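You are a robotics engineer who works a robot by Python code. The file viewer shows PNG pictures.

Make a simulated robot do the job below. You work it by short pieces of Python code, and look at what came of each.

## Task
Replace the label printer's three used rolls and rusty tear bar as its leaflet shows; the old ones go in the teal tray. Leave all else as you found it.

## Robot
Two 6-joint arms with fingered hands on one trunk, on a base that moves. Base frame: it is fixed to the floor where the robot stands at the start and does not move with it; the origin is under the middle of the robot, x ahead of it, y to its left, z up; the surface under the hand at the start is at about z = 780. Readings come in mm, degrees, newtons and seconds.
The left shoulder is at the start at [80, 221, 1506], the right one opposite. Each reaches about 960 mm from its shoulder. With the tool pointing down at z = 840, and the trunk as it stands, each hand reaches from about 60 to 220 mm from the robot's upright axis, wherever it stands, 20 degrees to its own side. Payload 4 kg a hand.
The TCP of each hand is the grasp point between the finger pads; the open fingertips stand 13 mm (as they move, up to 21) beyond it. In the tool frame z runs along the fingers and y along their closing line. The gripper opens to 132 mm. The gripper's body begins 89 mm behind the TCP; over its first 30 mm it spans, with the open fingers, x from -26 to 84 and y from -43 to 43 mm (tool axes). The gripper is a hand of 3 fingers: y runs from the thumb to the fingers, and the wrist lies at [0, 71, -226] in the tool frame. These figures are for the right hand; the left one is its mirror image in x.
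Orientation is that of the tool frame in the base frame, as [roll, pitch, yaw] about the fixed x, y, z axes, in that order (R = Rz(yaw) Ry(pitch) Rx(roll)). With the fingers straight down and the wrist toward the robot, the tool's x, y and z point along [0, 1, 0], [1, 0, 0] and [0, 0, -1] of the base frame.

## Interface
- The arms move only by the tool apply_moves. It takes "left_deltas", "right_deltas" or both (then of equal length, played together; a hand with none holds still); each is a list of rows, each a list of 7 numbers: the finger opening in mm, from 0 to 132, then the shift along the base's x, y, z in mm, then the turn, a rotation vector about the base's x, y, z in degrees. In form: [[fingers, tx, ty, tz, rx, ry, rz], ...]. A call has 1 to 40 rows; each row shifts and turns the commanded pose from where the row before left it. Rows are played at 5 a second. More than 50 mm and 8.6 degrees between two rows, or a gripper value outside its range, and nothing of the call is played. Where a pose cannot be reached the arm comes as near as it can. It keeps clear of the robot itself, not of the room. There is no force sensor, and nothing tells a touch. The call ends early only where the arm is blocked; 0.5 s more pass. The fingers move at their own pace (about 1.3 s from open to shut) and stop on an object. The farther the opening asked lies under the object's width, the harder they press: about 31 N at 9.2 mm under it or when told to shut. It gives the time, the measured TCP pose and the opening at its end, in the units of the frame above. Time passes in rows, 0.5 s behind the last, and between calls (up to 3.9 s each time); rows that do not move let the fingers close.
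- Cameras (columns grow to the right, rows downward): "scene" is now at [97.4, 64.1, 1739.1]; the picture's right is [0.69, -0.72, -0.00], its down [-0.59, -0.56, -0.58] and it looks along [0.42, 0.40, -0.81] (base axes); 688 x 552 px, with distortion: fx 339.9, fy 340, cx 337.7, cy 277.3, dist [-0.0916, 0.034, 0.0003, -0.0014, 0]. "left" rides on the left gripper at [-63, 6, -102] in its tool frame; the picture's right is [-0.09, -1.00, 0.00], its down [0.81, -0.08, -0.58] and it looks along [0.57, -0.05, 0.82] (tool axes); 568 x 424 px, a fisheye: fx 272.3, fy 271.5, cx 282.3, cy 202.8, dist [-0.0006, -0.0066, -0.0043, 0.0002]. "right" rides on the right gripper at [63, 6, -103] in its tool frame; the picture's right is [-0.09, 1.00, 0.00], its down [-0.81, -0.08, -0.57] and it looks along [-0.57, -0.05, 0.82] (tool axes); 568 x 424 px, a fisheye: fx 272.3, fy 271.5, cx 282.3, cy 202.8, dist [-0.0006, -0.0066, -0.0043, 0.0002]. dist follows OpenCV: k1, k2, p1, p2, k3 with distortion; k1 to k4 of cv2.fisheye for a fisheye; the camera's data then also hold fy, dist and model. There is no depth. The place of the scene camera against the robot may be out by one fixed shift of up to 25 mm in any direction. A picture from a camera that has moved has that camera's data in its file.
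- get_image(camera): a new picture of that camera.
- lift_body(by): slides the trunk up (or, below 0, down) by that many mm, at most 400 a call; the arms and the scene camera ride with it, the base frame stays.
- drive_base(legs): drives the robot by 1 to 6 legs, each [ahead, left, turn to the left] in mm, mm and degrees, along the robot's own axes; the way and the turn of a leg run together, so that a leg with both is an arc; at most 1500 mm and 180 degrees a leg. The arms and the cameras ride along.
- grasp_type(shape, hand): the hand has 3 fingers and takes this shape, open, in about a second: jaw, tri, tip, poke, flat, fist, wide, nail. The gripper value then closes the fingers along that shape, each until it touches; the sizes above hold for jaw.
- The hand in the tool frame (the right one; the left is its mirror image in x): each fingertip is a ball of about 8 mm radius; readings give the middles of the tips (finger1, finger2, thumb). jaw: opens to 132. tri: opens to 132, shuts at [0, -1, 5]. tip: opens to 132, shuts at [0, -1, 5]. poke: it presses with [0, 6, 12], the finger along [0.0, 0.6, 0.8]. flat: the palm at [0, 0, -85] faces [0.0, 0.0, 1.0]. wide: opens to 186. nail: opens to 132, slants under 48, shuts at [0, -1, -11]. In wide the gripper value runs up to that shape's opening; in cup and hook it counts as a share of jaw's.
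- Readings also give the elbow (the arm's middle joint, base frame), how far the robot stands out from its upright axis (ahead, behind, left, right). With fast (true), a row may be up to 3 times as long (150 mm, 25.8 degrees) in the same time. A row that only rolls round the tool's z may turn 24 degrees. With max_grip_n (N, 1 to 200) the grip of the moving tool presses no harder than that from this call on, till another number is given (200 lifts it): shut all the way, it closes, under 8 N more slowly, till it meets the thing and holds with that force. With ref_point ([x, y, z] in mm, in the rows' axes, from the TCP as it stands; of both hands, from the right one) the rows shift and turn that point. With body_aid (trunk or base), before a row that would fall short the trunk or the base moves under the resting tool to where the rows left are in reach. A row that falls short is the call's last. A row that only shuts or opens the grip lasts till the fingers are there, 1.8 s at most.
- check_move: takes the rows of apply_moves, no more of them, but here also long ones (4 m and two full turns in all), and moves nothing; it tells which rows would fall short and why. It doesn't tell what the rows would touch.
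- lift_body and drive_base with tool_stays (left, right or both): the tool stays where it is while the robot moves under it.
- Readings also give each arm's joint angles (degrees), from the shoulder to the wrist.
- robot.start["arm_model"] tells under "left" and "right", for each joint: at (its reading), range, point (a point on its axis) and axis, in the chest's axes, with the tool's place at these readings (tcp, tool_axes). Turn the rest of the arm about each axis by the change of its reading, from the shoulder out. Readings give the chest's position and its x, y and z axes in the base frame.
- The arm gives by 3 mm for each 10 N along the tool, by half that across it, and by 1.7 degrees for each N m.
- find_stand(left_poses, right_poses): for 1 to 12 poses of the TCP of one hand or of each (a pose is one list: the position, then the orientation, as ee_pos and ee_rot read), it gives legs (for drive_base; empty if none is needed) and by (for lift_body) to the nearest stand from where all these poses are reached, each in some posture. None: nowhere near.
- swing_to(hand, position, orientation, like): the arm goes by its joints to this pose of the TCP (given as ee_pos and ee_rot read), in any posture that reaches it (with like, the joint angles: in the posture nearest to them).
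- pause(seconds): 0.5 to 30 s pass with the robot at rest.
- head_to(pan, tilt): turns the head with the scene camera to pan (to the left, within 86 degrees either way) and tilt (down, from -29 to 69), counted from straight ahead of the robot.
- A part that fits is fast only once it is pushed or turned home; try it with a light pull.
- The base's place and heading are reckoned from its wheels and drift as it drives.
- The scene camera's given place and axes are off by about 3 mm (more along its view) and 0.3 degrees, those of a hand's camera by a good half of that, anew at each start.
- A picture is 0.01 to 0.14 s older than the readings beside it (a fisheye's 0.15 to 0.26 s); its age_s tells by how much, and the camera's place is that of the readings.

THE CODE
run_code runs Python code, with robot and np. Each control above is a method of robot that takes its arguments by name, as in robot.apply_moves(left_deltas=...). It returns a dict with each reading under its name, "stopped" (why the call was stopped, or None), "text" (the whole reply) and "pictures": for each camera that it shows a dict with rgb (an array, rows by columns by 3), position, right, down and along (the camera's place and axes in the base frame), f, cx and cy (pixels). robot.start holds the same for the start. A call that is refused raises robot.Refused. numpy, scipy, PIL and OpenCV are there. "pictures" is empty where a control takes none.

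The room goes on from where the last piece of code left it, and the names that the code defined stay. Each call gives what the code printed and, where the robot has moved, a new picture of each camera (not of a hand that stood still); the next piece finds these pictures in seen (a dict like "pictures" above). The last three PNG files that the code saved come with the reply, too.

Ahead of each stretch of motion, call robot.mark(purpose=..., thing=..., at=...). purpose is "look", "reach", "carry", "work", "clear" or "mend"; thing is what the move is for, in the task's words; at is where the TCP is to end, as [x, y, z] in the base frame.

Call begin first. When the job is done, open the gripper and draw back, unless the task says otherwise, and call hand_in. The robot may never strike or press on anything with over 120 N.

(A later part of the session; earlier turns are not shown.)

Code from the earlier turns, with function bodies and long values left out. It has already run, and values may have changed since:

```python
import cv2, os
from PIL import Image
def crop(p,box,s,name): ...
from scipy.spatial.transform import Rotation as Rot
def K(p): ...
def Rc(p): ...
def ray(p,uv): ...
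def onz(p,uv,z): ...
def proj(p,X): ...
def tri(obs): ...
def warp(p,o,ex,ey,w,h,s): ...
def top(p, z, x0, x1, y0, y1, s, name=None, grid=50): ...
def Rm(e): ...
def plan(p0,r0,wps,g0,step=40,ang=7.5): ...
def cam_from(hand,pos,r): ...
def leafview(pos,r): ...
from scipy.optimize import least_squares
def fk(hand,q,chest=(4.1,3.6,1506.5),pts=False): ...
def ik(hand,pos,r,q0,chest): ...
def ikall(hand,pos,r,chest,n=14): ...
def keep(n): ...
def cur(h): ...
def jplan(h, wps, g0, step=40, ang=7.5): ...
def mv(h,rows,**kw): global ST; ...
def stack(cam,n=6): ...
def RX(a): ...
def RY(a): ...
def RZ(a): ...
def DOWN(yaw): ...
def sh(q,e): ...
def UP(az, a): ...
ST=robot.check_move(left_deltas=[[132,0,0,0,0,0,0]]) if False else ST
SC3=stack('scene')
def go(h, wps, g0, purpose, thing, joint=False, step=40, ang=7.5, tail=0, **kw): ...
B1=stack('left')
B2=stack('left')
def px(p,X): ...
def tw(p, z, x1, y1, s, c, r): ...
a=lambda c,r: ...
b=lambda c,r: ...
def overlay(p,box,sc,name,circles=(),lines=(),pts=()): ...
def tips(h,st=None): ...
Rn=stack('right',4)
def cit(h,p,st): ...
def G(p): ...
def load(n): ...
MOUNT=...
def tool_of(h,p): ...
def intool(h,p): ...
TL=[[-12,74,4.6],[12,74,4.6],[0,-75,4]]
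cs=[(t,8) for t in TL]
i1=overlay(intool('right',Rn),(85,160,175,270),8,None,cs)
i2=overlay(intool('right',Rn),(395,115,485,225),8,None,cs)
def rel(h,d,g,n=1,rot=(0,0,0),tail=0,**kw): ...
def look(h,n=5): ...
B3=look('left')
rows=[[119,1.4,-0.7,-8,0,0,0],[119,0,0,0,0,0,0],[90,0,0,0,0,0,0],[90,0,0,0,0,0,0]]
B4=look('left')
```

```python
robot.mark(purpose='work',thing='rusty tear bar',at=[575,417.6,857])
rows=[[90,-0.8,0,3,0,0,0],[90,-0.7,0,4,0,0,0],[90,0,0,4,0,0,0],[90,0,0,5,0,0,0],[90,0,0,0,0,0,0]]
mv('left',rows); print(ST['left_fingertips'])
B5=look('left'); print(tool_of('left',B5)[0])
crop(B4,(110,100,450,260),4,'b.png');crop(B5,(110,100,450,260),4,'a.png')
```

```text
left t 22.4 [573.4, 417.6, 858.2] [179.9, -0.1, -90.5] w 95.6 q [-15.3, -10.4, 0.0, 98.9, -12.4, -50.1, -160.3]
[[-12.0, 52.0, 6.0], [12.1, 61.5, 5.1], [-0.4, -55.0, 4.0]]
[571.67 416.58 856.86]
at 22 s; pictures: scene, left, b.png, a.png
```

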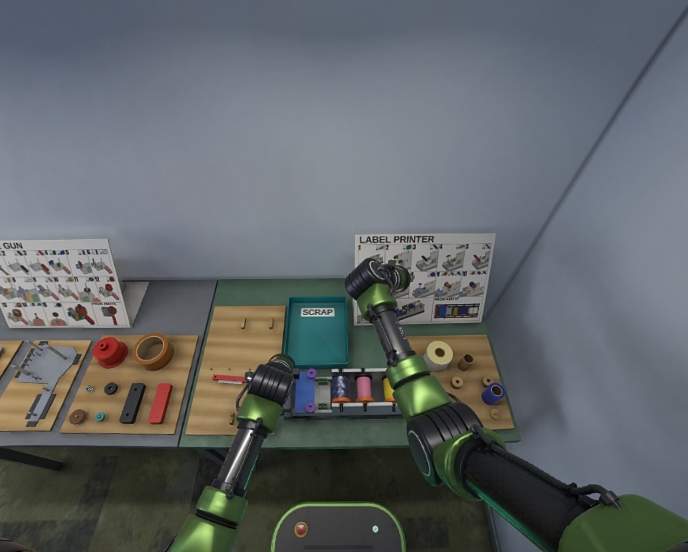

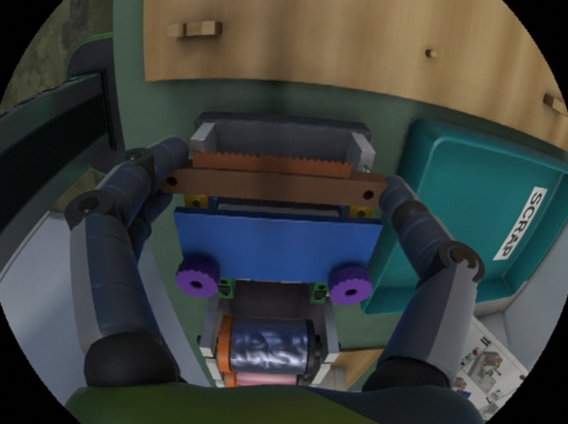

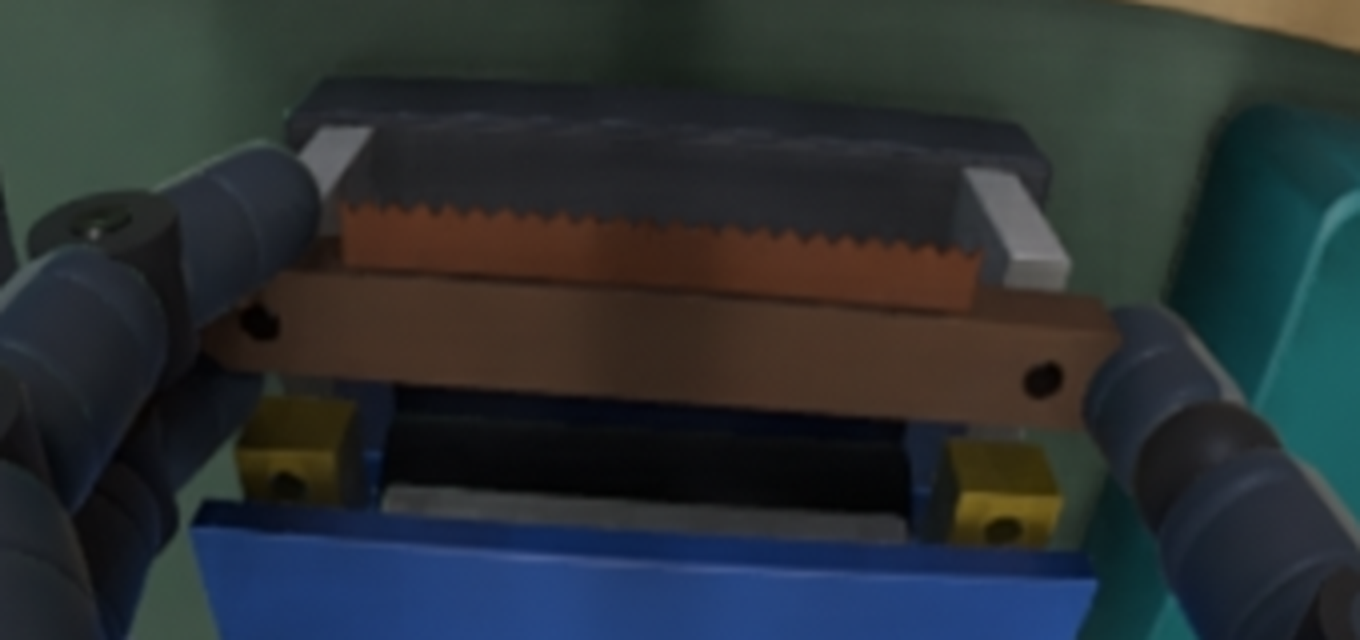

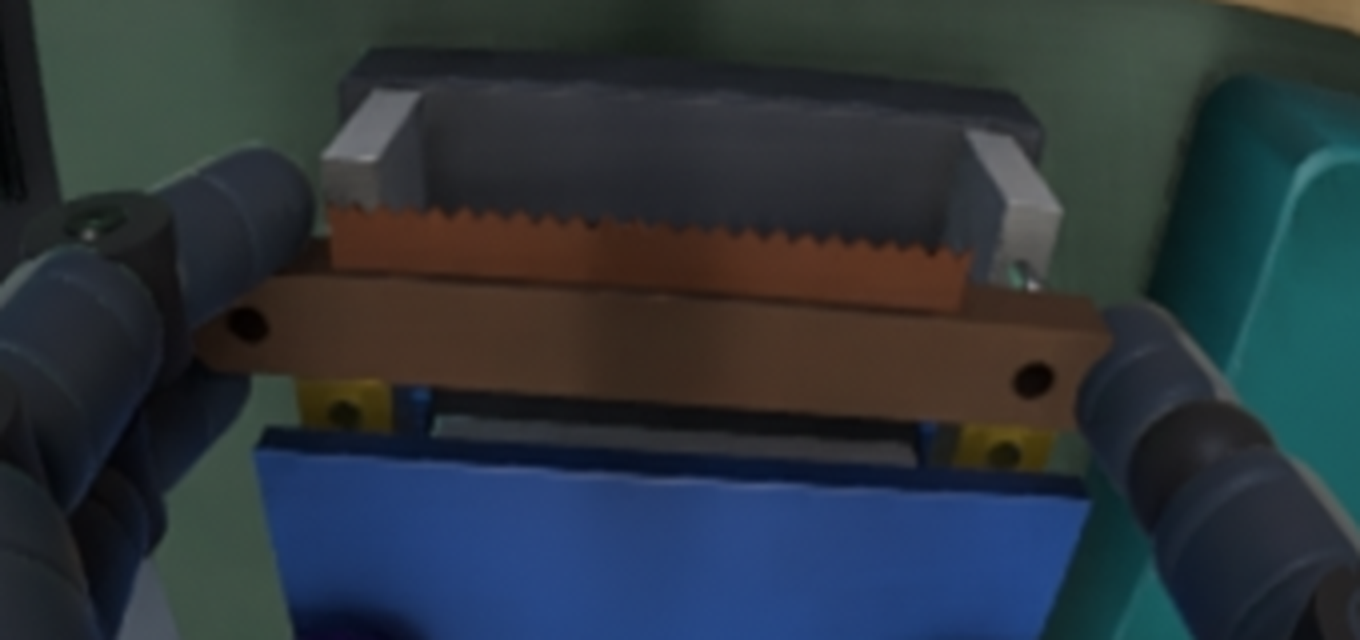

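```python
print(tri([(B2,(417,123)),(B1,(35,208))]))
i1=top(B2,783,620,920,230,480,3,None,grid=20); i2=top(B1,783,620,920,230,480,3,None,grid=20)
Image.fromarray(np.hstack([i1,i2])).save('a.png')
top(SC3,783,440,940,-220,720,1.6,'b.png')
```

```text
(array([589.36, 468.24, 943.39]), [array([-12.4,  -3.5]), array([0.5, 4.2])])
at 22 s; pictures: a.png, b.png
```

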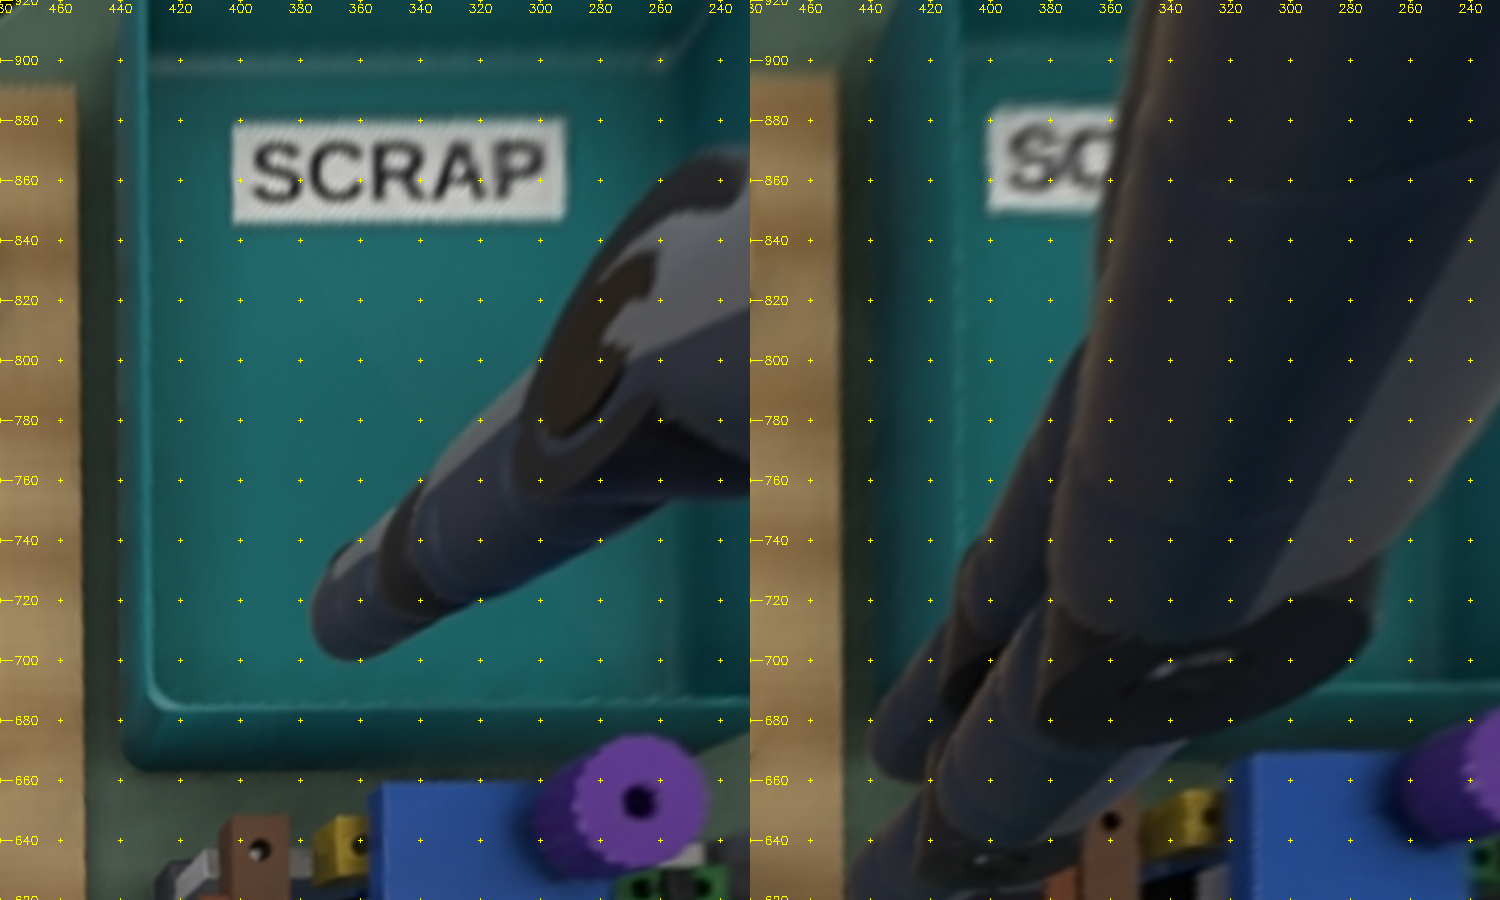

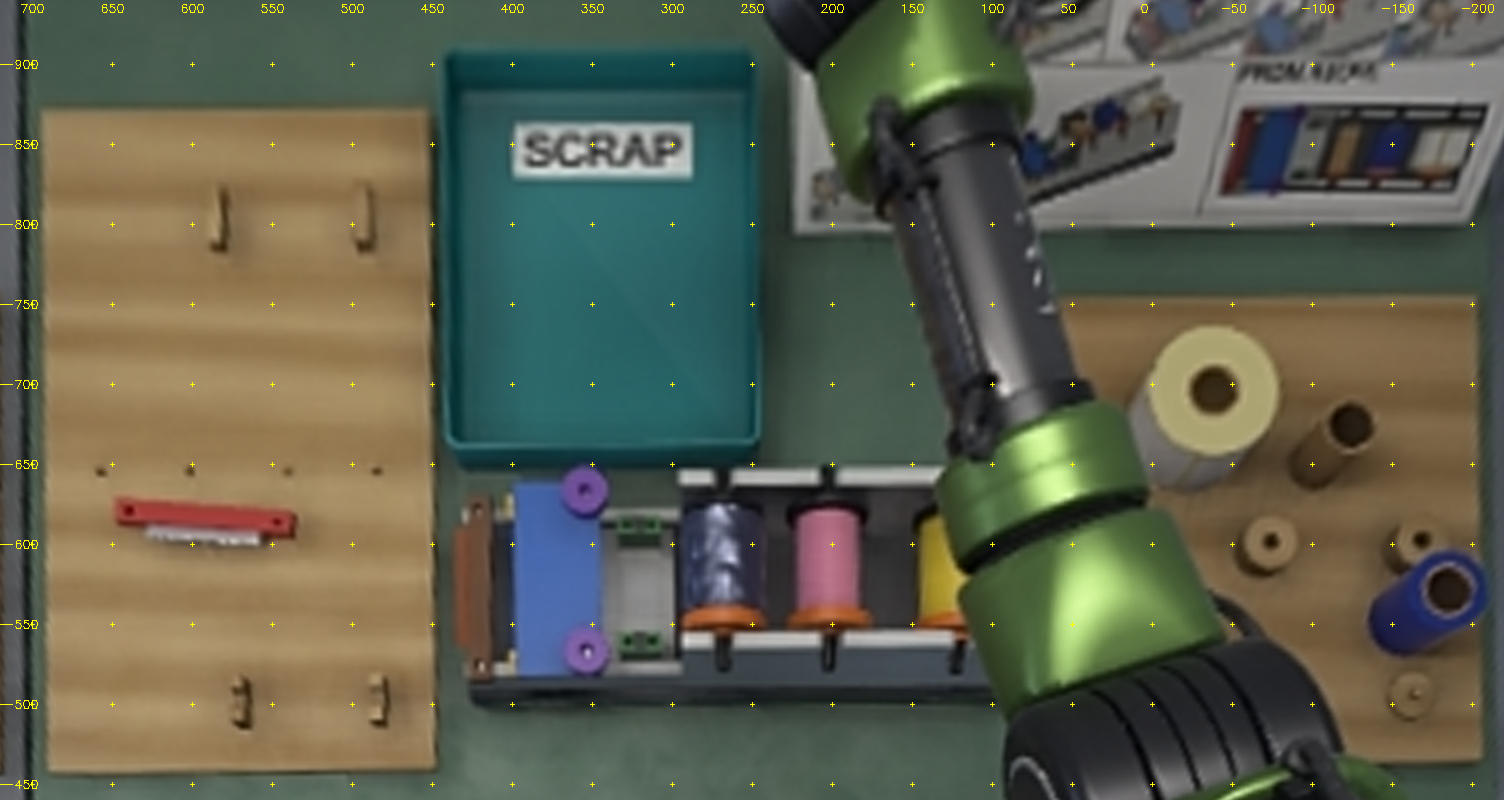

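```python
Rb=DOWN(-90.5)
go('left',[([590,417,874],Rb,90,25),([700,408,868],Rb,90),([765,403,845],Rb,90),([778,402,812],Rb,90,20),([778,402,800],Rb,90,12)],90,'carry','rusty tear bar')
B6=look('left',3); print(ST['left_fingertips'])
```

```text
left t 25.0 [779.8, 400.1, 798.5] [179.9, -0.1, -90.5] w 94.2 q [-10.8, 29.1, 0.0, 37.6, -14.5, -27.8, -159.0]
[[-11.7, 49.9, 6.3], [12.1, 61.5, 5.1], [-0.4, -55.0, 4.0]]
at 25 s; pictures: scene, left
```

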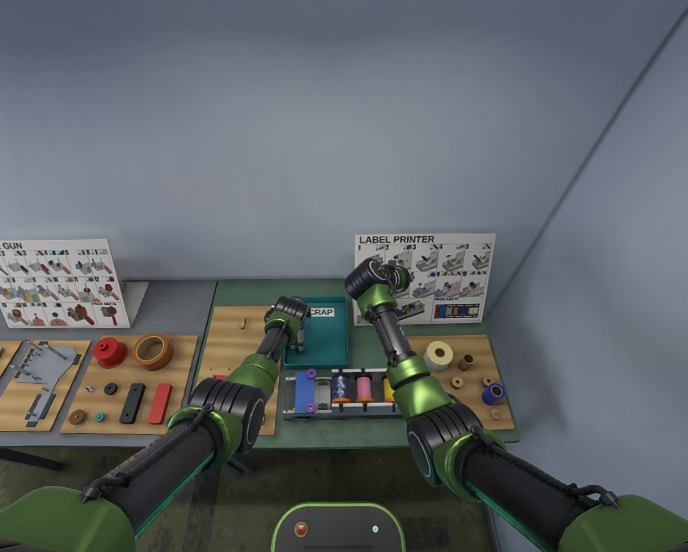

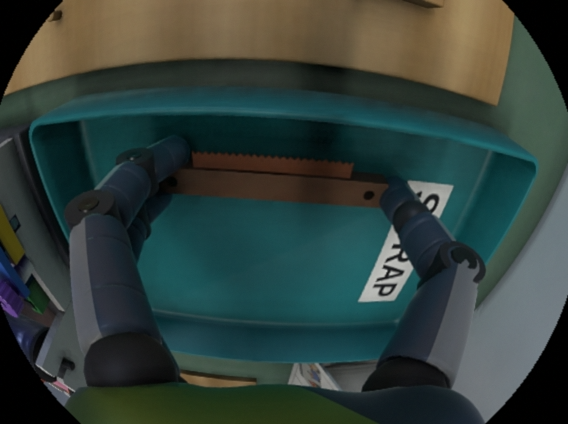

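```python
c2=lambda x,y: px(B2,[x,y,783]); c1=lambda x,y: px(B1,[x,y,783])
print(tri([(B6,(453,185)),(B2,c2(878.5,402.5)),(B1,c1(884,399.5))]))
print(tri([(B6,(394.5,301.5)),(B2,c2(880.5,291.5))]))
print(tri([(B6,(359,302)),(B2,c2(847.5,292))]))
print(tri([(B6,(497,104)),(B2,c2(892,454.5)),(B1,c1(896,451.5))]))
print(tool_of('left',B6)[0])
top(B6,785,640,920,230,480,4,'a.png',grid=20)
```

```text
(array([877.63, 403.  , 785.38]), [array([-0.2,  0.8]), array([1. , 0.6]), array([ 0.3, -1. ])])
(array([880.77, 291.16, 783.98]), [array([-0.4, -1.1]), array([0.3, 0.7])])
(array([849.36, 290.55, 782.77]), [array([-0.4, -1.1]), array([0.3, 0.7])])
(array([885.09, 455.86, 788.86]), [array([-0.9,  1.6]), array([ 1.1, -0. ]), array([ 0.2, -0.7])])
[779.13 401.11 799.59]
at 25 s; pictures: a.png
```

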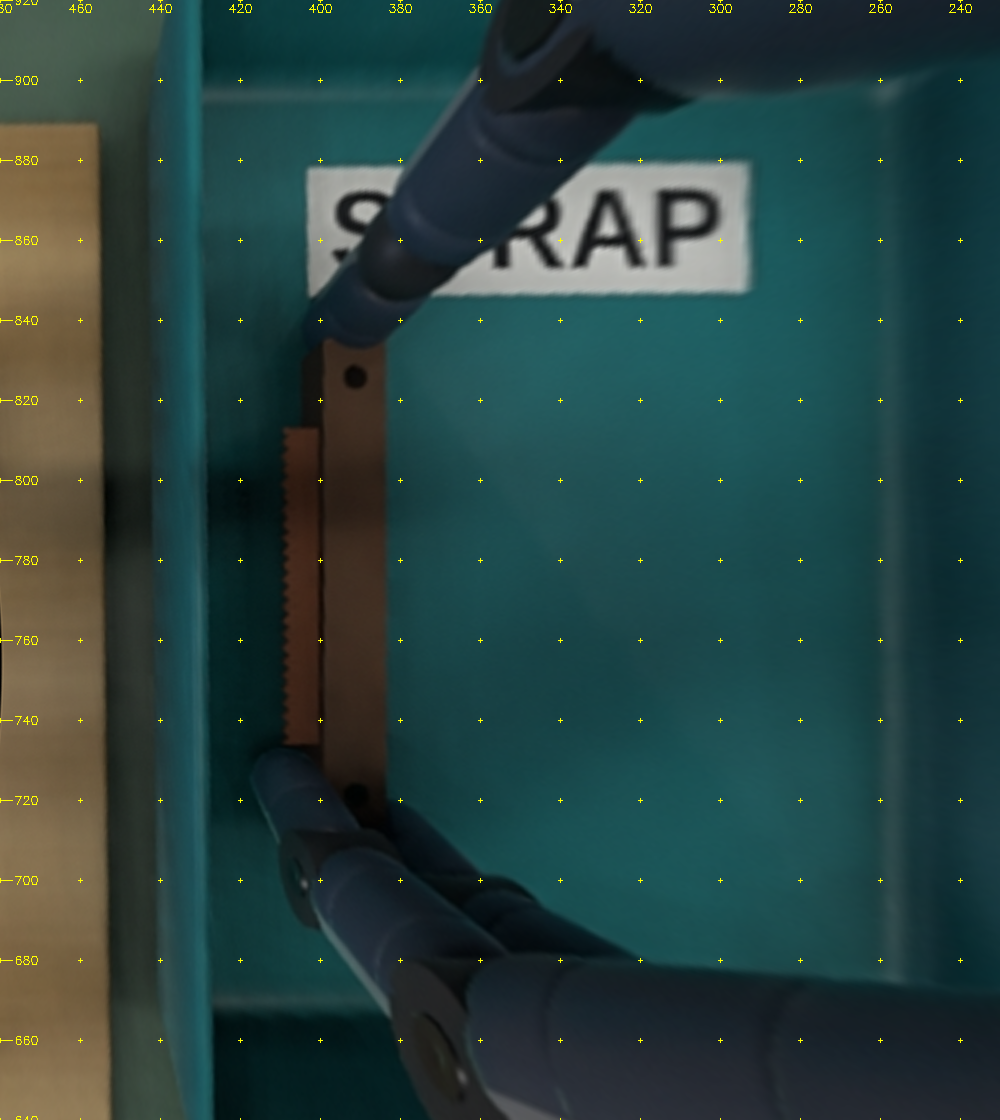

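```python
robot.mark(purpose='clear',thing='rusty tear bar',at=[779,401,850])
mv('left',[[122,0,0,0,0,0,0],[122,0,0,0,0,0,0],[122,-2,0,15,0,0,0],[122,-6,2,35,0,0,0]])
p_=look('left',1); Image.fromarray(p_['rgb']).save('b.png')
go('left',[([700,510,860],DOWN(-45),122),([632,590,835],DOWN(-4.1),122),([631.5,591,820],DOWN(-4.1),122)],122,'reach','new tear bar',tail=1)
B7=look('left'); print(tool_of('left',B7)[0],ST['left_fingertips'])
top(B7,797,590,680,510,675,8,'a.png',grid=10)
```

```text
left t 27.3 [772.2, 403.0, 849.0] [179.9, -0.1, -90.5] w 121.5 q [-10.8, 22.0, 0.0, 58.1, -10.2, -41.0, -164.1]
left t 30.5 [629.4, 591.7, 821.1] [179.9, -0.2, -4.1] w 121.5 q [3.0, 7.8, 0.0, 72.9, -40.4, -78.2, -89.1]
[628.6  590.65 819.97] [[-11.9, 68.7, 5.1], [12.5, 68.7, 5.1], [0.5, -70.0, 4.4]]
at 31 s; pictures: scene, left, b.png, a.png
```

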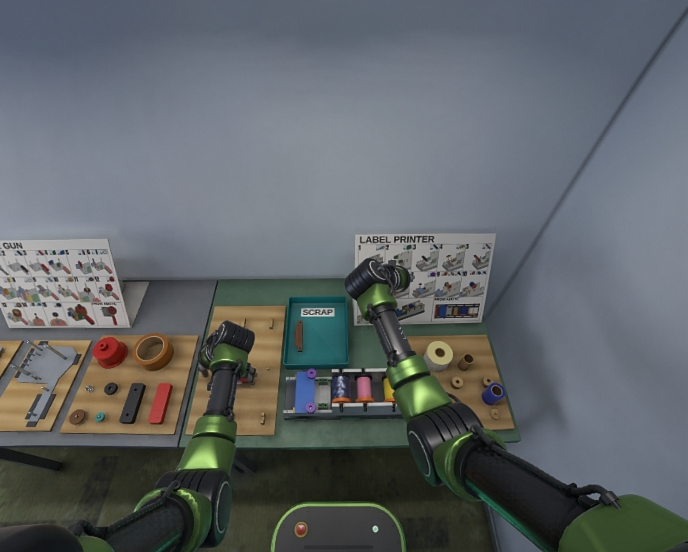

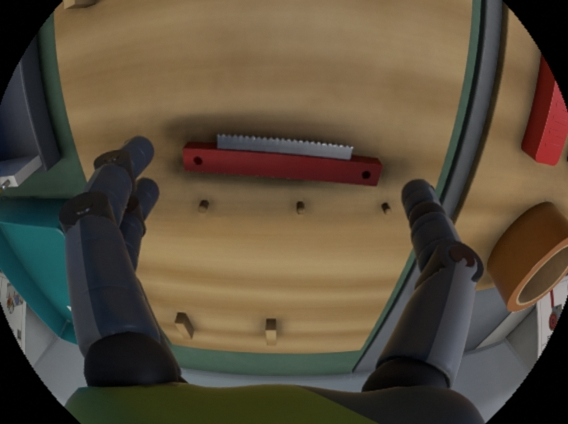

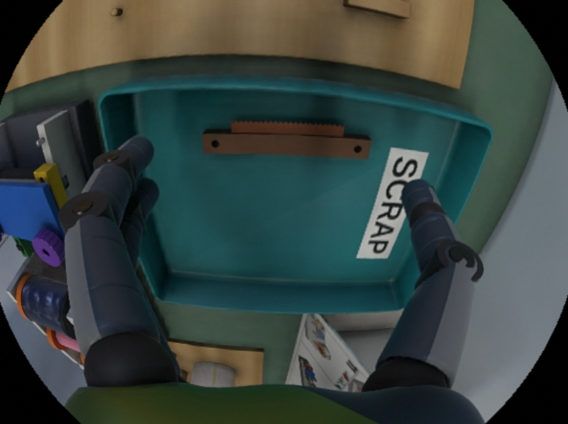

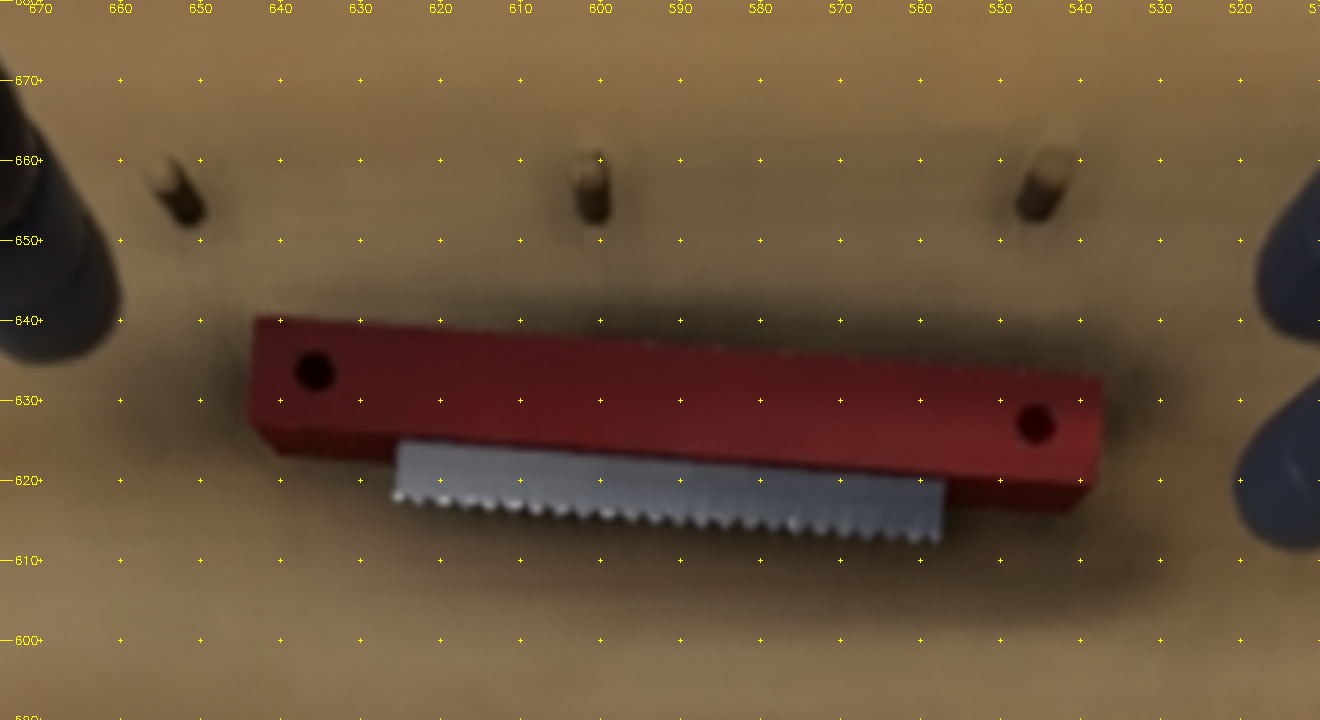

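```python
robot.mark(purpose='reach',thing='new tear bar',at=[631.3,592.5,798.7])
rows=[[120,2.5,1.8,-11,0,0,-0.1],[118,0,0,-7,0,0,0],[118,0,0,-3.3,0,0,0],[118,0,0,0,0,0,0]]
mv('left',rows); print(ST['left_fingertips'])
B8=look('left'); print(tool_of('left',B8)[0])
top(B8,795,590,680,510,675,8,'a.png',grid=10)
```

```text
left t 31.9 [633.0, 593.4, 799.7] [179.7, -0.3, -4.2] w 116.8 q [3.4, 9.6, 0.0, 67.1, -40.9, -74.9, -86.8]
[[-11.9, 66.9, 4.8], [12.1, 67.1, 5.2], [-0.1, -67.9, 4.2]]
[632.96 594.24 800.61]
at 32 s; pictures: scene, left, a.png
```

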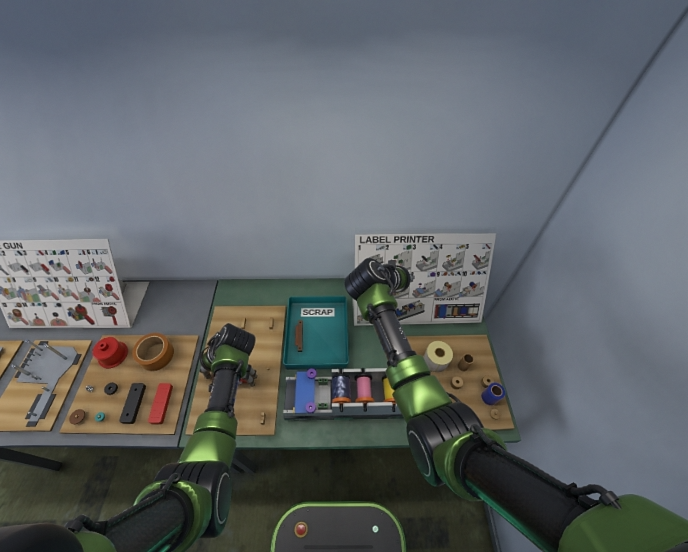

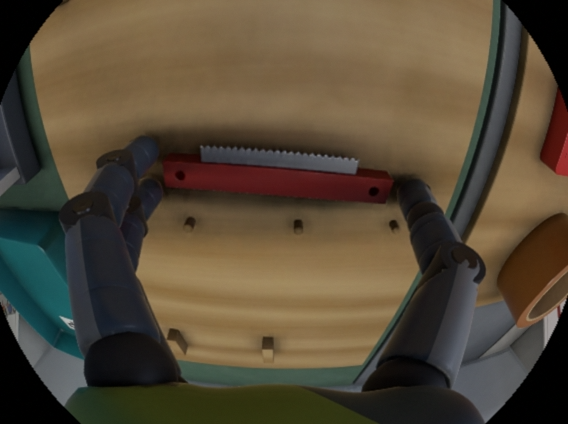

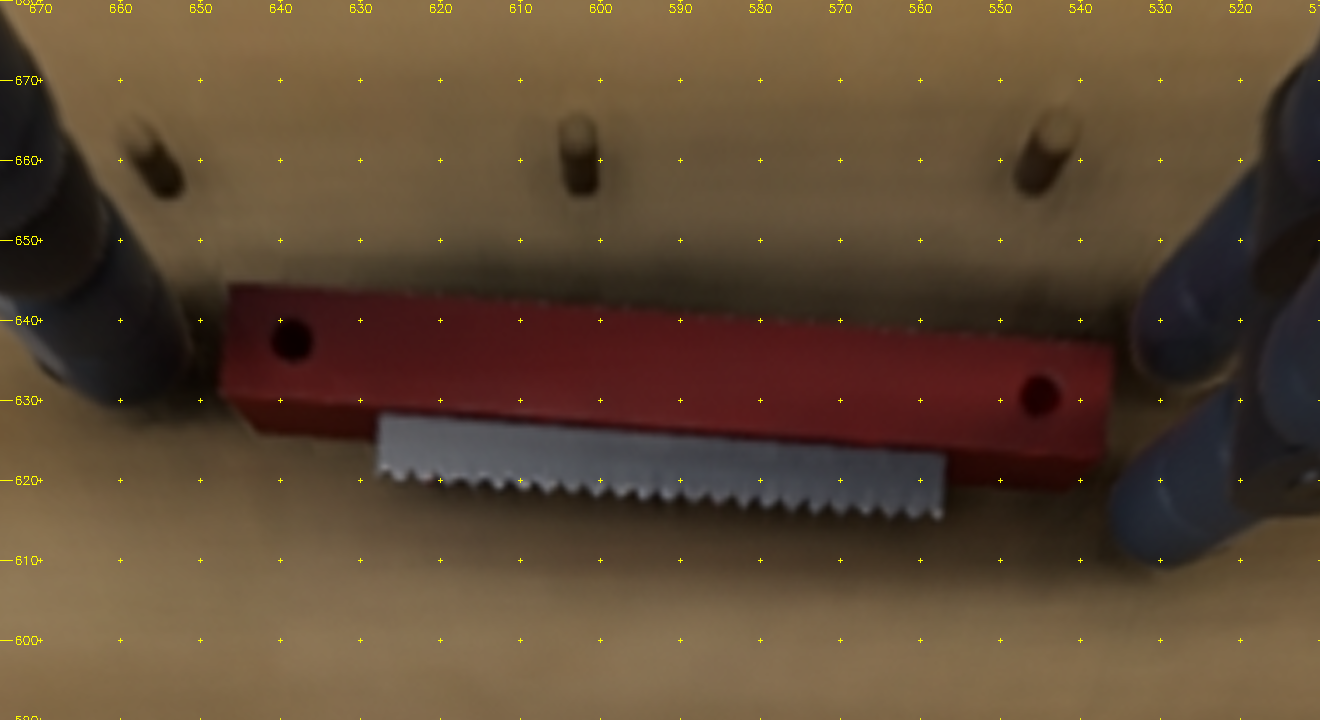

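```python
robot.mark(purpose='reach',thing='new tear bar',at=[631.3,592.5,798.7])
mv('left',[[94,0,0,0,0,0,0],[94,0,0,0,0,0,0]],max_grip_n=15); print(ST['left_fingertips'])
B9=look('left'); print(tool_of('left',B9)[0])
crop(B9,(110,100,450,260),4,'a.png')
```

```text
left t 33.0 [632.7, 593.4, 801.6] [179.8, -0.2, -4.2] w 101.7 q [3.4, 9.6, 0.0, 67.3, -41.1, -75.0, -86.9]
[[-11.9, 60.7, 5.0], [12.4, 59.9, 4.5], [0.5, -57.7, 4.2]]
[632.3  594.28 801.06]
at 33 s; pictures: scene, left, a.png
```

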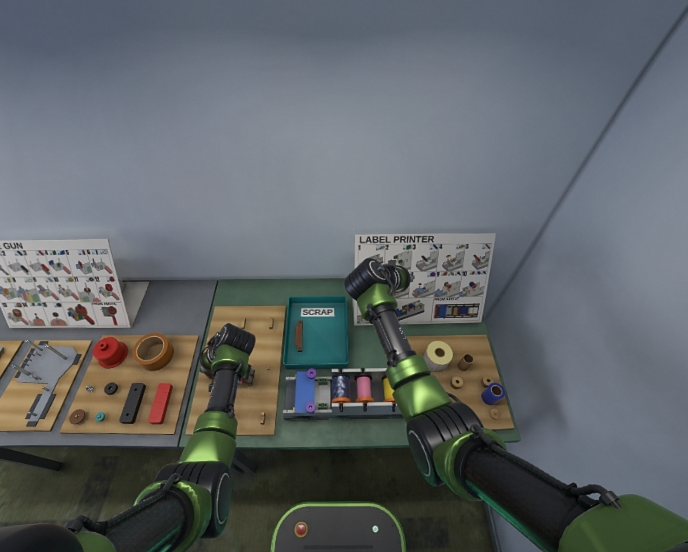

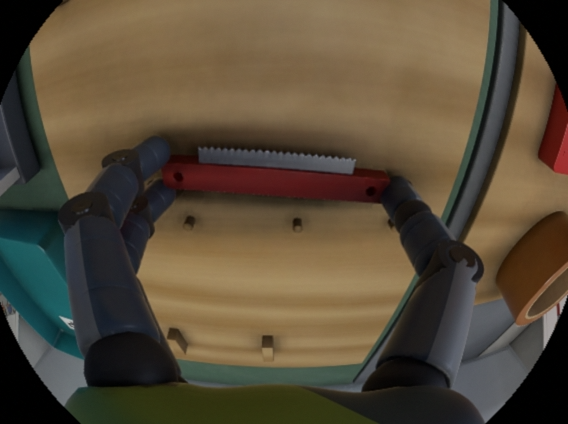

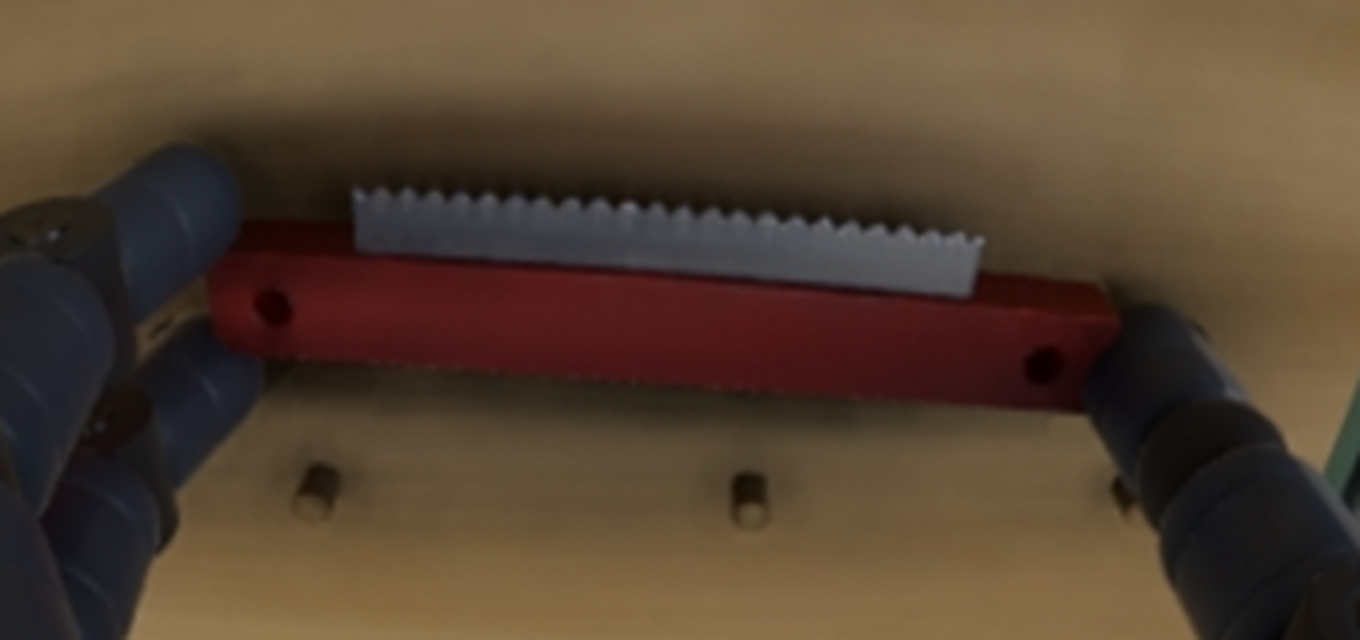

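```python
p0,r0=cur('left')
go('left',[(p0+[0,0,10],r0,94,6),(p0+[-3,-5,45],r0,94,20),([600,500,872],DOWN(-48),94),([574.5,419,872],DOWN(-90.4),94),([574,417.3,866],DOWN(-90.4),94)],94,'carry','new tear bar',tail=1)
B10=look('left'); print(tool_of('left',B10)[0],ST['left_fingertips'])
crop(B10,(110,80,450,260),4,'a.png')
```

```text
left t 37.0 [573.2, 418.7, 862.0] [-179.8, 0.4, -90.1] w 100.6 q [-15.8, -10.6, 0.0, 100.0, -13.5, -51.1, -159.5]
[573.31 417.01 864.44] [[-12.3, 59.1, 5.1], [11.7, 59.2, 5.0], [0.5, -57.7, 4.2]]
at 37 s; pictures: scene, left, a.png
```

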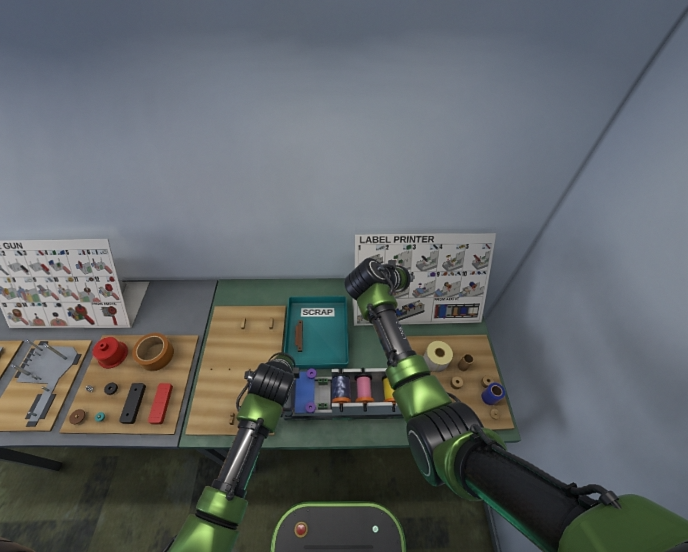

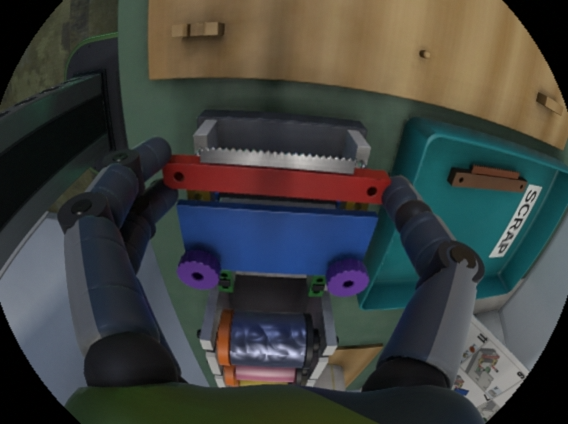

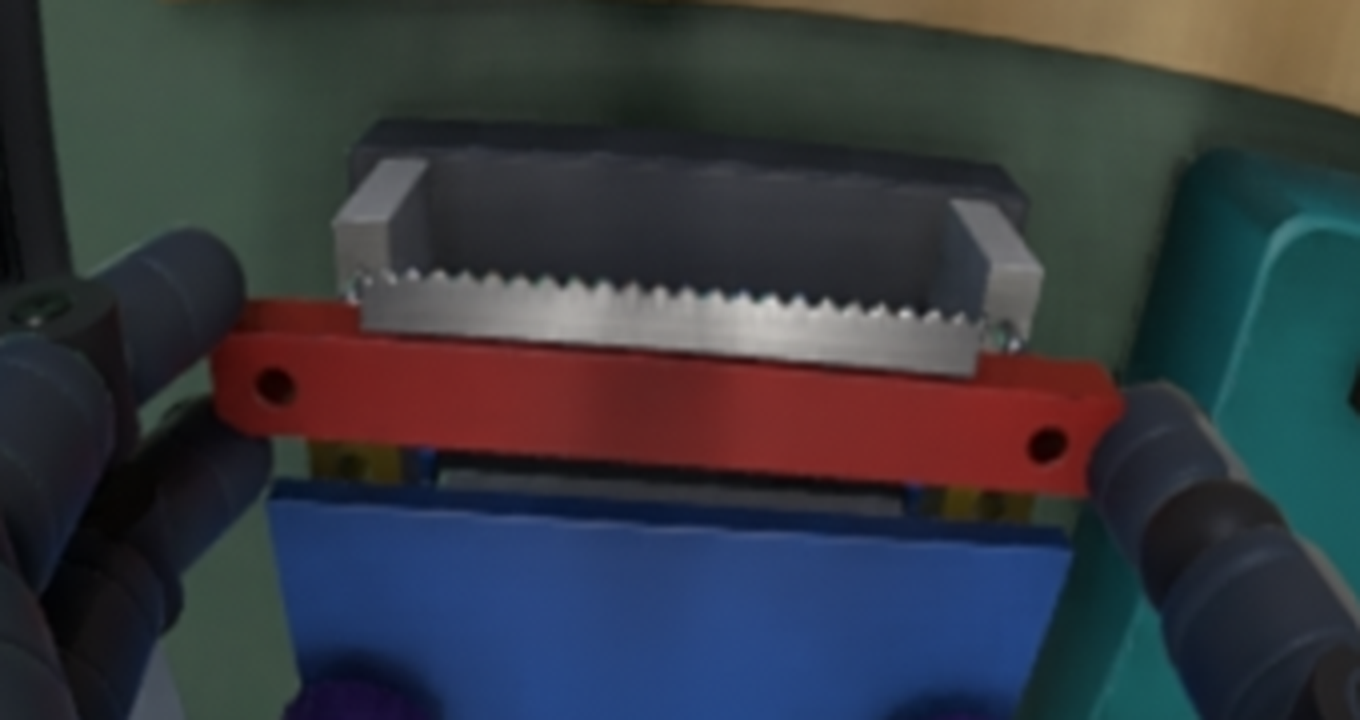

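```python
def blob(p,uv,rad=7,dark=True,ch=None,frac=0.5):
    im=p['rgb'].astype(float); g=im.sum(2) if ch is None else im[...,ch]
    u,v=uv
    for it in range(3):
        S=8; x0,y0=int(round(u))-rad,int(round(v))-rad
        w=cv2.resize(g[y0:y0+2*rad+1,x0:x0+2*rad+1],None,fx=S,fy=S,interpolation=cv2.INTER_CUBIC)
        yy,xx=np.mgrid[:w.shape[0],:w.shape[1]]; X=(xx+.5)/S-.5+x0; Y=(yy+.5)/S-.5+y0
        rr=np.hypot(X-u,Y-v); ring=(rr>rad-1.2)&(rr<rad); bg=np.median(w[ring]); ins=rr<rad-0.5
        lo=np.percentile(w[ins],3 if dark else 97); m=((w<bg+(lo-bg)*frac) if dark else (w>bg+(lo-bg)*frac))&ins
        cs,_=cv2.findContours(m.astype(np.uint8),cv2.RETR_EXTERNAL,cv2.CHAIN_APPROX_NONE)
        hull=cv2.convexHull(np.vstack([c for c in cs if cv2.contourArea(c)>20])); M=cv2.moments(hull)
        u,v=(M['m10']/M['m00']+.5)/S-.5+x0,(M['m01']/M['m00']+.5)/S-.5+y0
    return np.array([u,v])
def pair(p,uvs,L):
    a_=onz(p,uvs,p['position'][2]-100); k=L/np.linalg.norm(a_[0]-a_[1]); return p['position']+(a_-p['position'])*k
def handmask(p,h='left'):
    m=np.full(p['rgb'].shape[:2],255,np.uint8)
    m[365:]=0; 
    cv2.fillPoly(m,[np.array([[60,190],[110,135],[195,120],[195,230],[165,260],[200,400],[60,400]])],0)
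    cv2.fillPoly(m,[np.array([[375,165],[440,165],[495,250],[470,400],[360,400],[400,270]])],0)
    yy,xx=np.mgrid[:424,:568]; m[np.hypot(xx-282,yy-203)>265]=0
    return m
def track(pa,pb,mask,maskb,z0,n=150):
    ga,gb=[cv2.normalize(np.log(G(p)+8),None,0,255,cv2.NORM_MINMAX).astype(np.uint8) for p in (pa,pb)]
    f0=cv2.goodFeaturesToTrack(ga,n,0.02,6,mask=mask).reshape(-1,2)
    g0=proj(pb,onz(pa,f0,z0)).astype(np.float32)
    f1,ok,_=cv2.calcOpticalFlowPyrLK(ga,gb,f0,g0.copy(),winSize=(11,11),maxLevel=2,flags=cv2.OPTFLOW_USE_INITIAL_FLOW)
    fb,ok2,_=cv2.calcOpticalFlowPyrLK(gb,ga,f1,f0.copy(),winSize=(11,11),maxLevel=1,flags=cv2.OPTFLOW_USE_INITIAL_FLOW)
    k=(ok.ravel()>0)&(ok2.ravel()>0)&(np.linalg.norm(fb-f0,axis=1)<0.3)&(f1[:,0]>0)&(f1[:,0]<567)&(f1[:,1]>0)&(f1[:,1]<423)
    k[k]&=maskb[f1[k,1].astype(int),f1[k,0].astype(int)]>0
    return f0[k],f1[k]
def shifted(p,t,w=(0,0,0)):
    q=dict(p); q['position']=p['position']+np.array(t); R_=Rot.from_rotvec(w,degrees=True)
    for k in ('right','down','along'): q[k]=R_.apply(p[k])
    return q
def relfit(pa,pb,f0,f1):
    da=ray(pa,f0)
    def res(x):
        q=shifted(pb,x[:3],x[3:]); db=ray(q,f1); t=q['position']-pa['position']
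        n_=np.cross(t,da); n_/=np.linalg.norm(n_,axis=1,keepdims=True)
        return np.r_[(n_*db).sum(1)*272/0.25,x[:3]/1.5,x[3:]/0.05]
    o=least_squares(res,np.zeros(6),loss='soft_l1'); return o.x,np.median(np.abs(o.fun[:-6]))*0.25
m=handmask(B3); m[140:200,160:400]=0; m[:,:110]=0
m2=m.copy(); m2[150:205,440:540]=0
f0,f1=track(B3,B10,m,m2,820); x,e=relfit(B3,B10,f0,f1); print(len(f0),x,e)
B10c=shifted(B10,x[:3],x[3:])
ho=[blob(B3,(190,174)),blob(B3,(374,186))]; hn=[blob(B10,(178.5,176)),blob(B10,(371.5,190.5))]
print(ho,hn); Xo=pair(B3,ho,92); Xn=pair(B10c,hn,92); print(Xo,Xn,Xo-Xn,sep='\n')
print('B9',[blob(B9,(178,176.5)),blob(B9,(370.5,191))])
for q in (B9,B10,B3): print(tool_of('left',q)[1].as_euler('xyz',degrees=True))
pegs=[X-[0,0,9] for X in Xo]
overlay(B10c,(160,100,410,220),6,'a.png',pts=pegs+[X-[0,0,2] for X in Xo]+list(Xn));
```

```text
73 [-0.6   0.23  0.02  0.01  0.02 -0.03] 0.16286442207668198
[array([189.15, 174.48]), array([374.43, 186.55])] [array([178.18, 175.93]), array([371.37, 190.83])]
[[526.23 416.02 838.75]
 [618.22 416.85 838.75]]
[[523.48 417.07 860.59]
 [615.48 416.77 860.59]]
[[  2.75  -1.05 -21.83]
 [  2.75   0.08 -21.83]]
B9 [array([177.94, 176.46]), array([370.76, 191.16])]
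[179.87  -0.25  -4.29]
[-179.82    0.35  -90.2 ]
[179.89  -0.07 -90.6 ]
at 37 s; pictures: a.png
```

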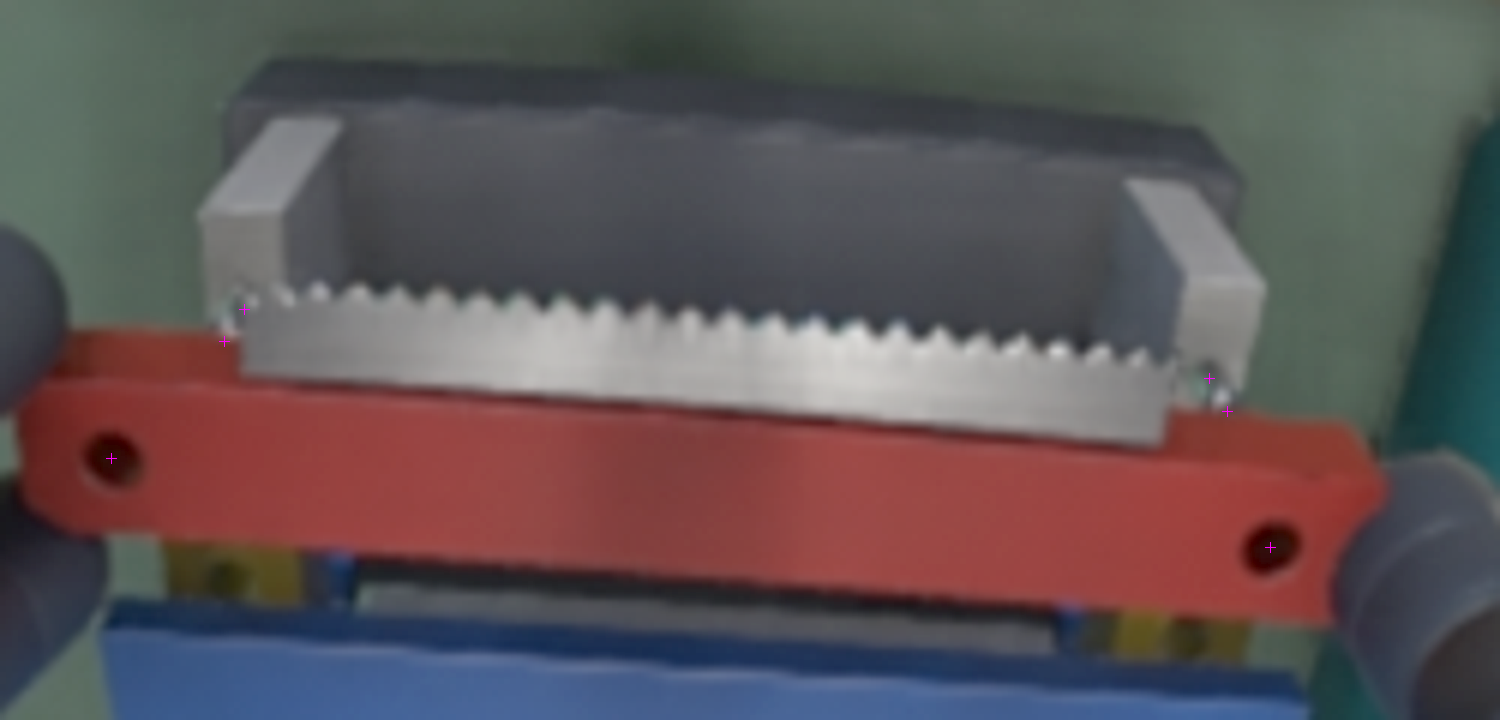

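```python
rv=(Rm([179.87,-0.25,-89.55])*tool_of('left',B10)[1].inv()).as_rotvec(degrees=True); print(rv)
robot.mark(purpose='carry',thing='new tear bar',at=[575.5,416.8,851])
rel('left',(2.75,-0.5,-13),94,n=2,rot=rv,tail=1)
B11=look('left'); print(tool_of('left',B11)[0],tool_of('left',B11)[1].as_euler('xyz',degrees=True),ST['left_fingertips'])
def baroff(p):
    f0,f1=track(B3,p,m,m2,820); x,e=relfit(B3,p,f0,f1); print(len(f0),x,e)
    pc=shifted(p,x[:3],x[3:]); hn=[blob(p,(178.5,176)),blob(p,(371.5,190.5))]; Xn=pair(pc,hn,92); print(hn,Xo-Xn,sep='\n'); return pc,Xn
pc,Xn=baroff(B11)
overlay(pc,(150,100,410,230),6,'a.png',pts=pegs+list(Xn));
```

```text
[-0.6   0.31  0.65]
left t 37.8 [576.6, 417.6, 850.0] [180.0, -0.2, -89.8] w 100.6 q [-15.2, -9.8, 0.0, 97.2, -13.1, -49.1, -159.0]
[574.95 417.35 849.29] [-179.95   -0.26  -89.86] [[-12.3, 59.1, 5.1], [11.7, 59.2, 5.0], [0.5, -57.7, 4.2]]
85 [-0.88  0.02  0.64  0.08  0.03  0.06] 0.1446999572556673
[array([178.32, 176.03]), array([371.33, 190.85])]
[[ 1.33 -0.75 -7.14]
 [ 1.33 -0.49 -7.14]]
at 38 s; pictures: scene, left, a.png
```

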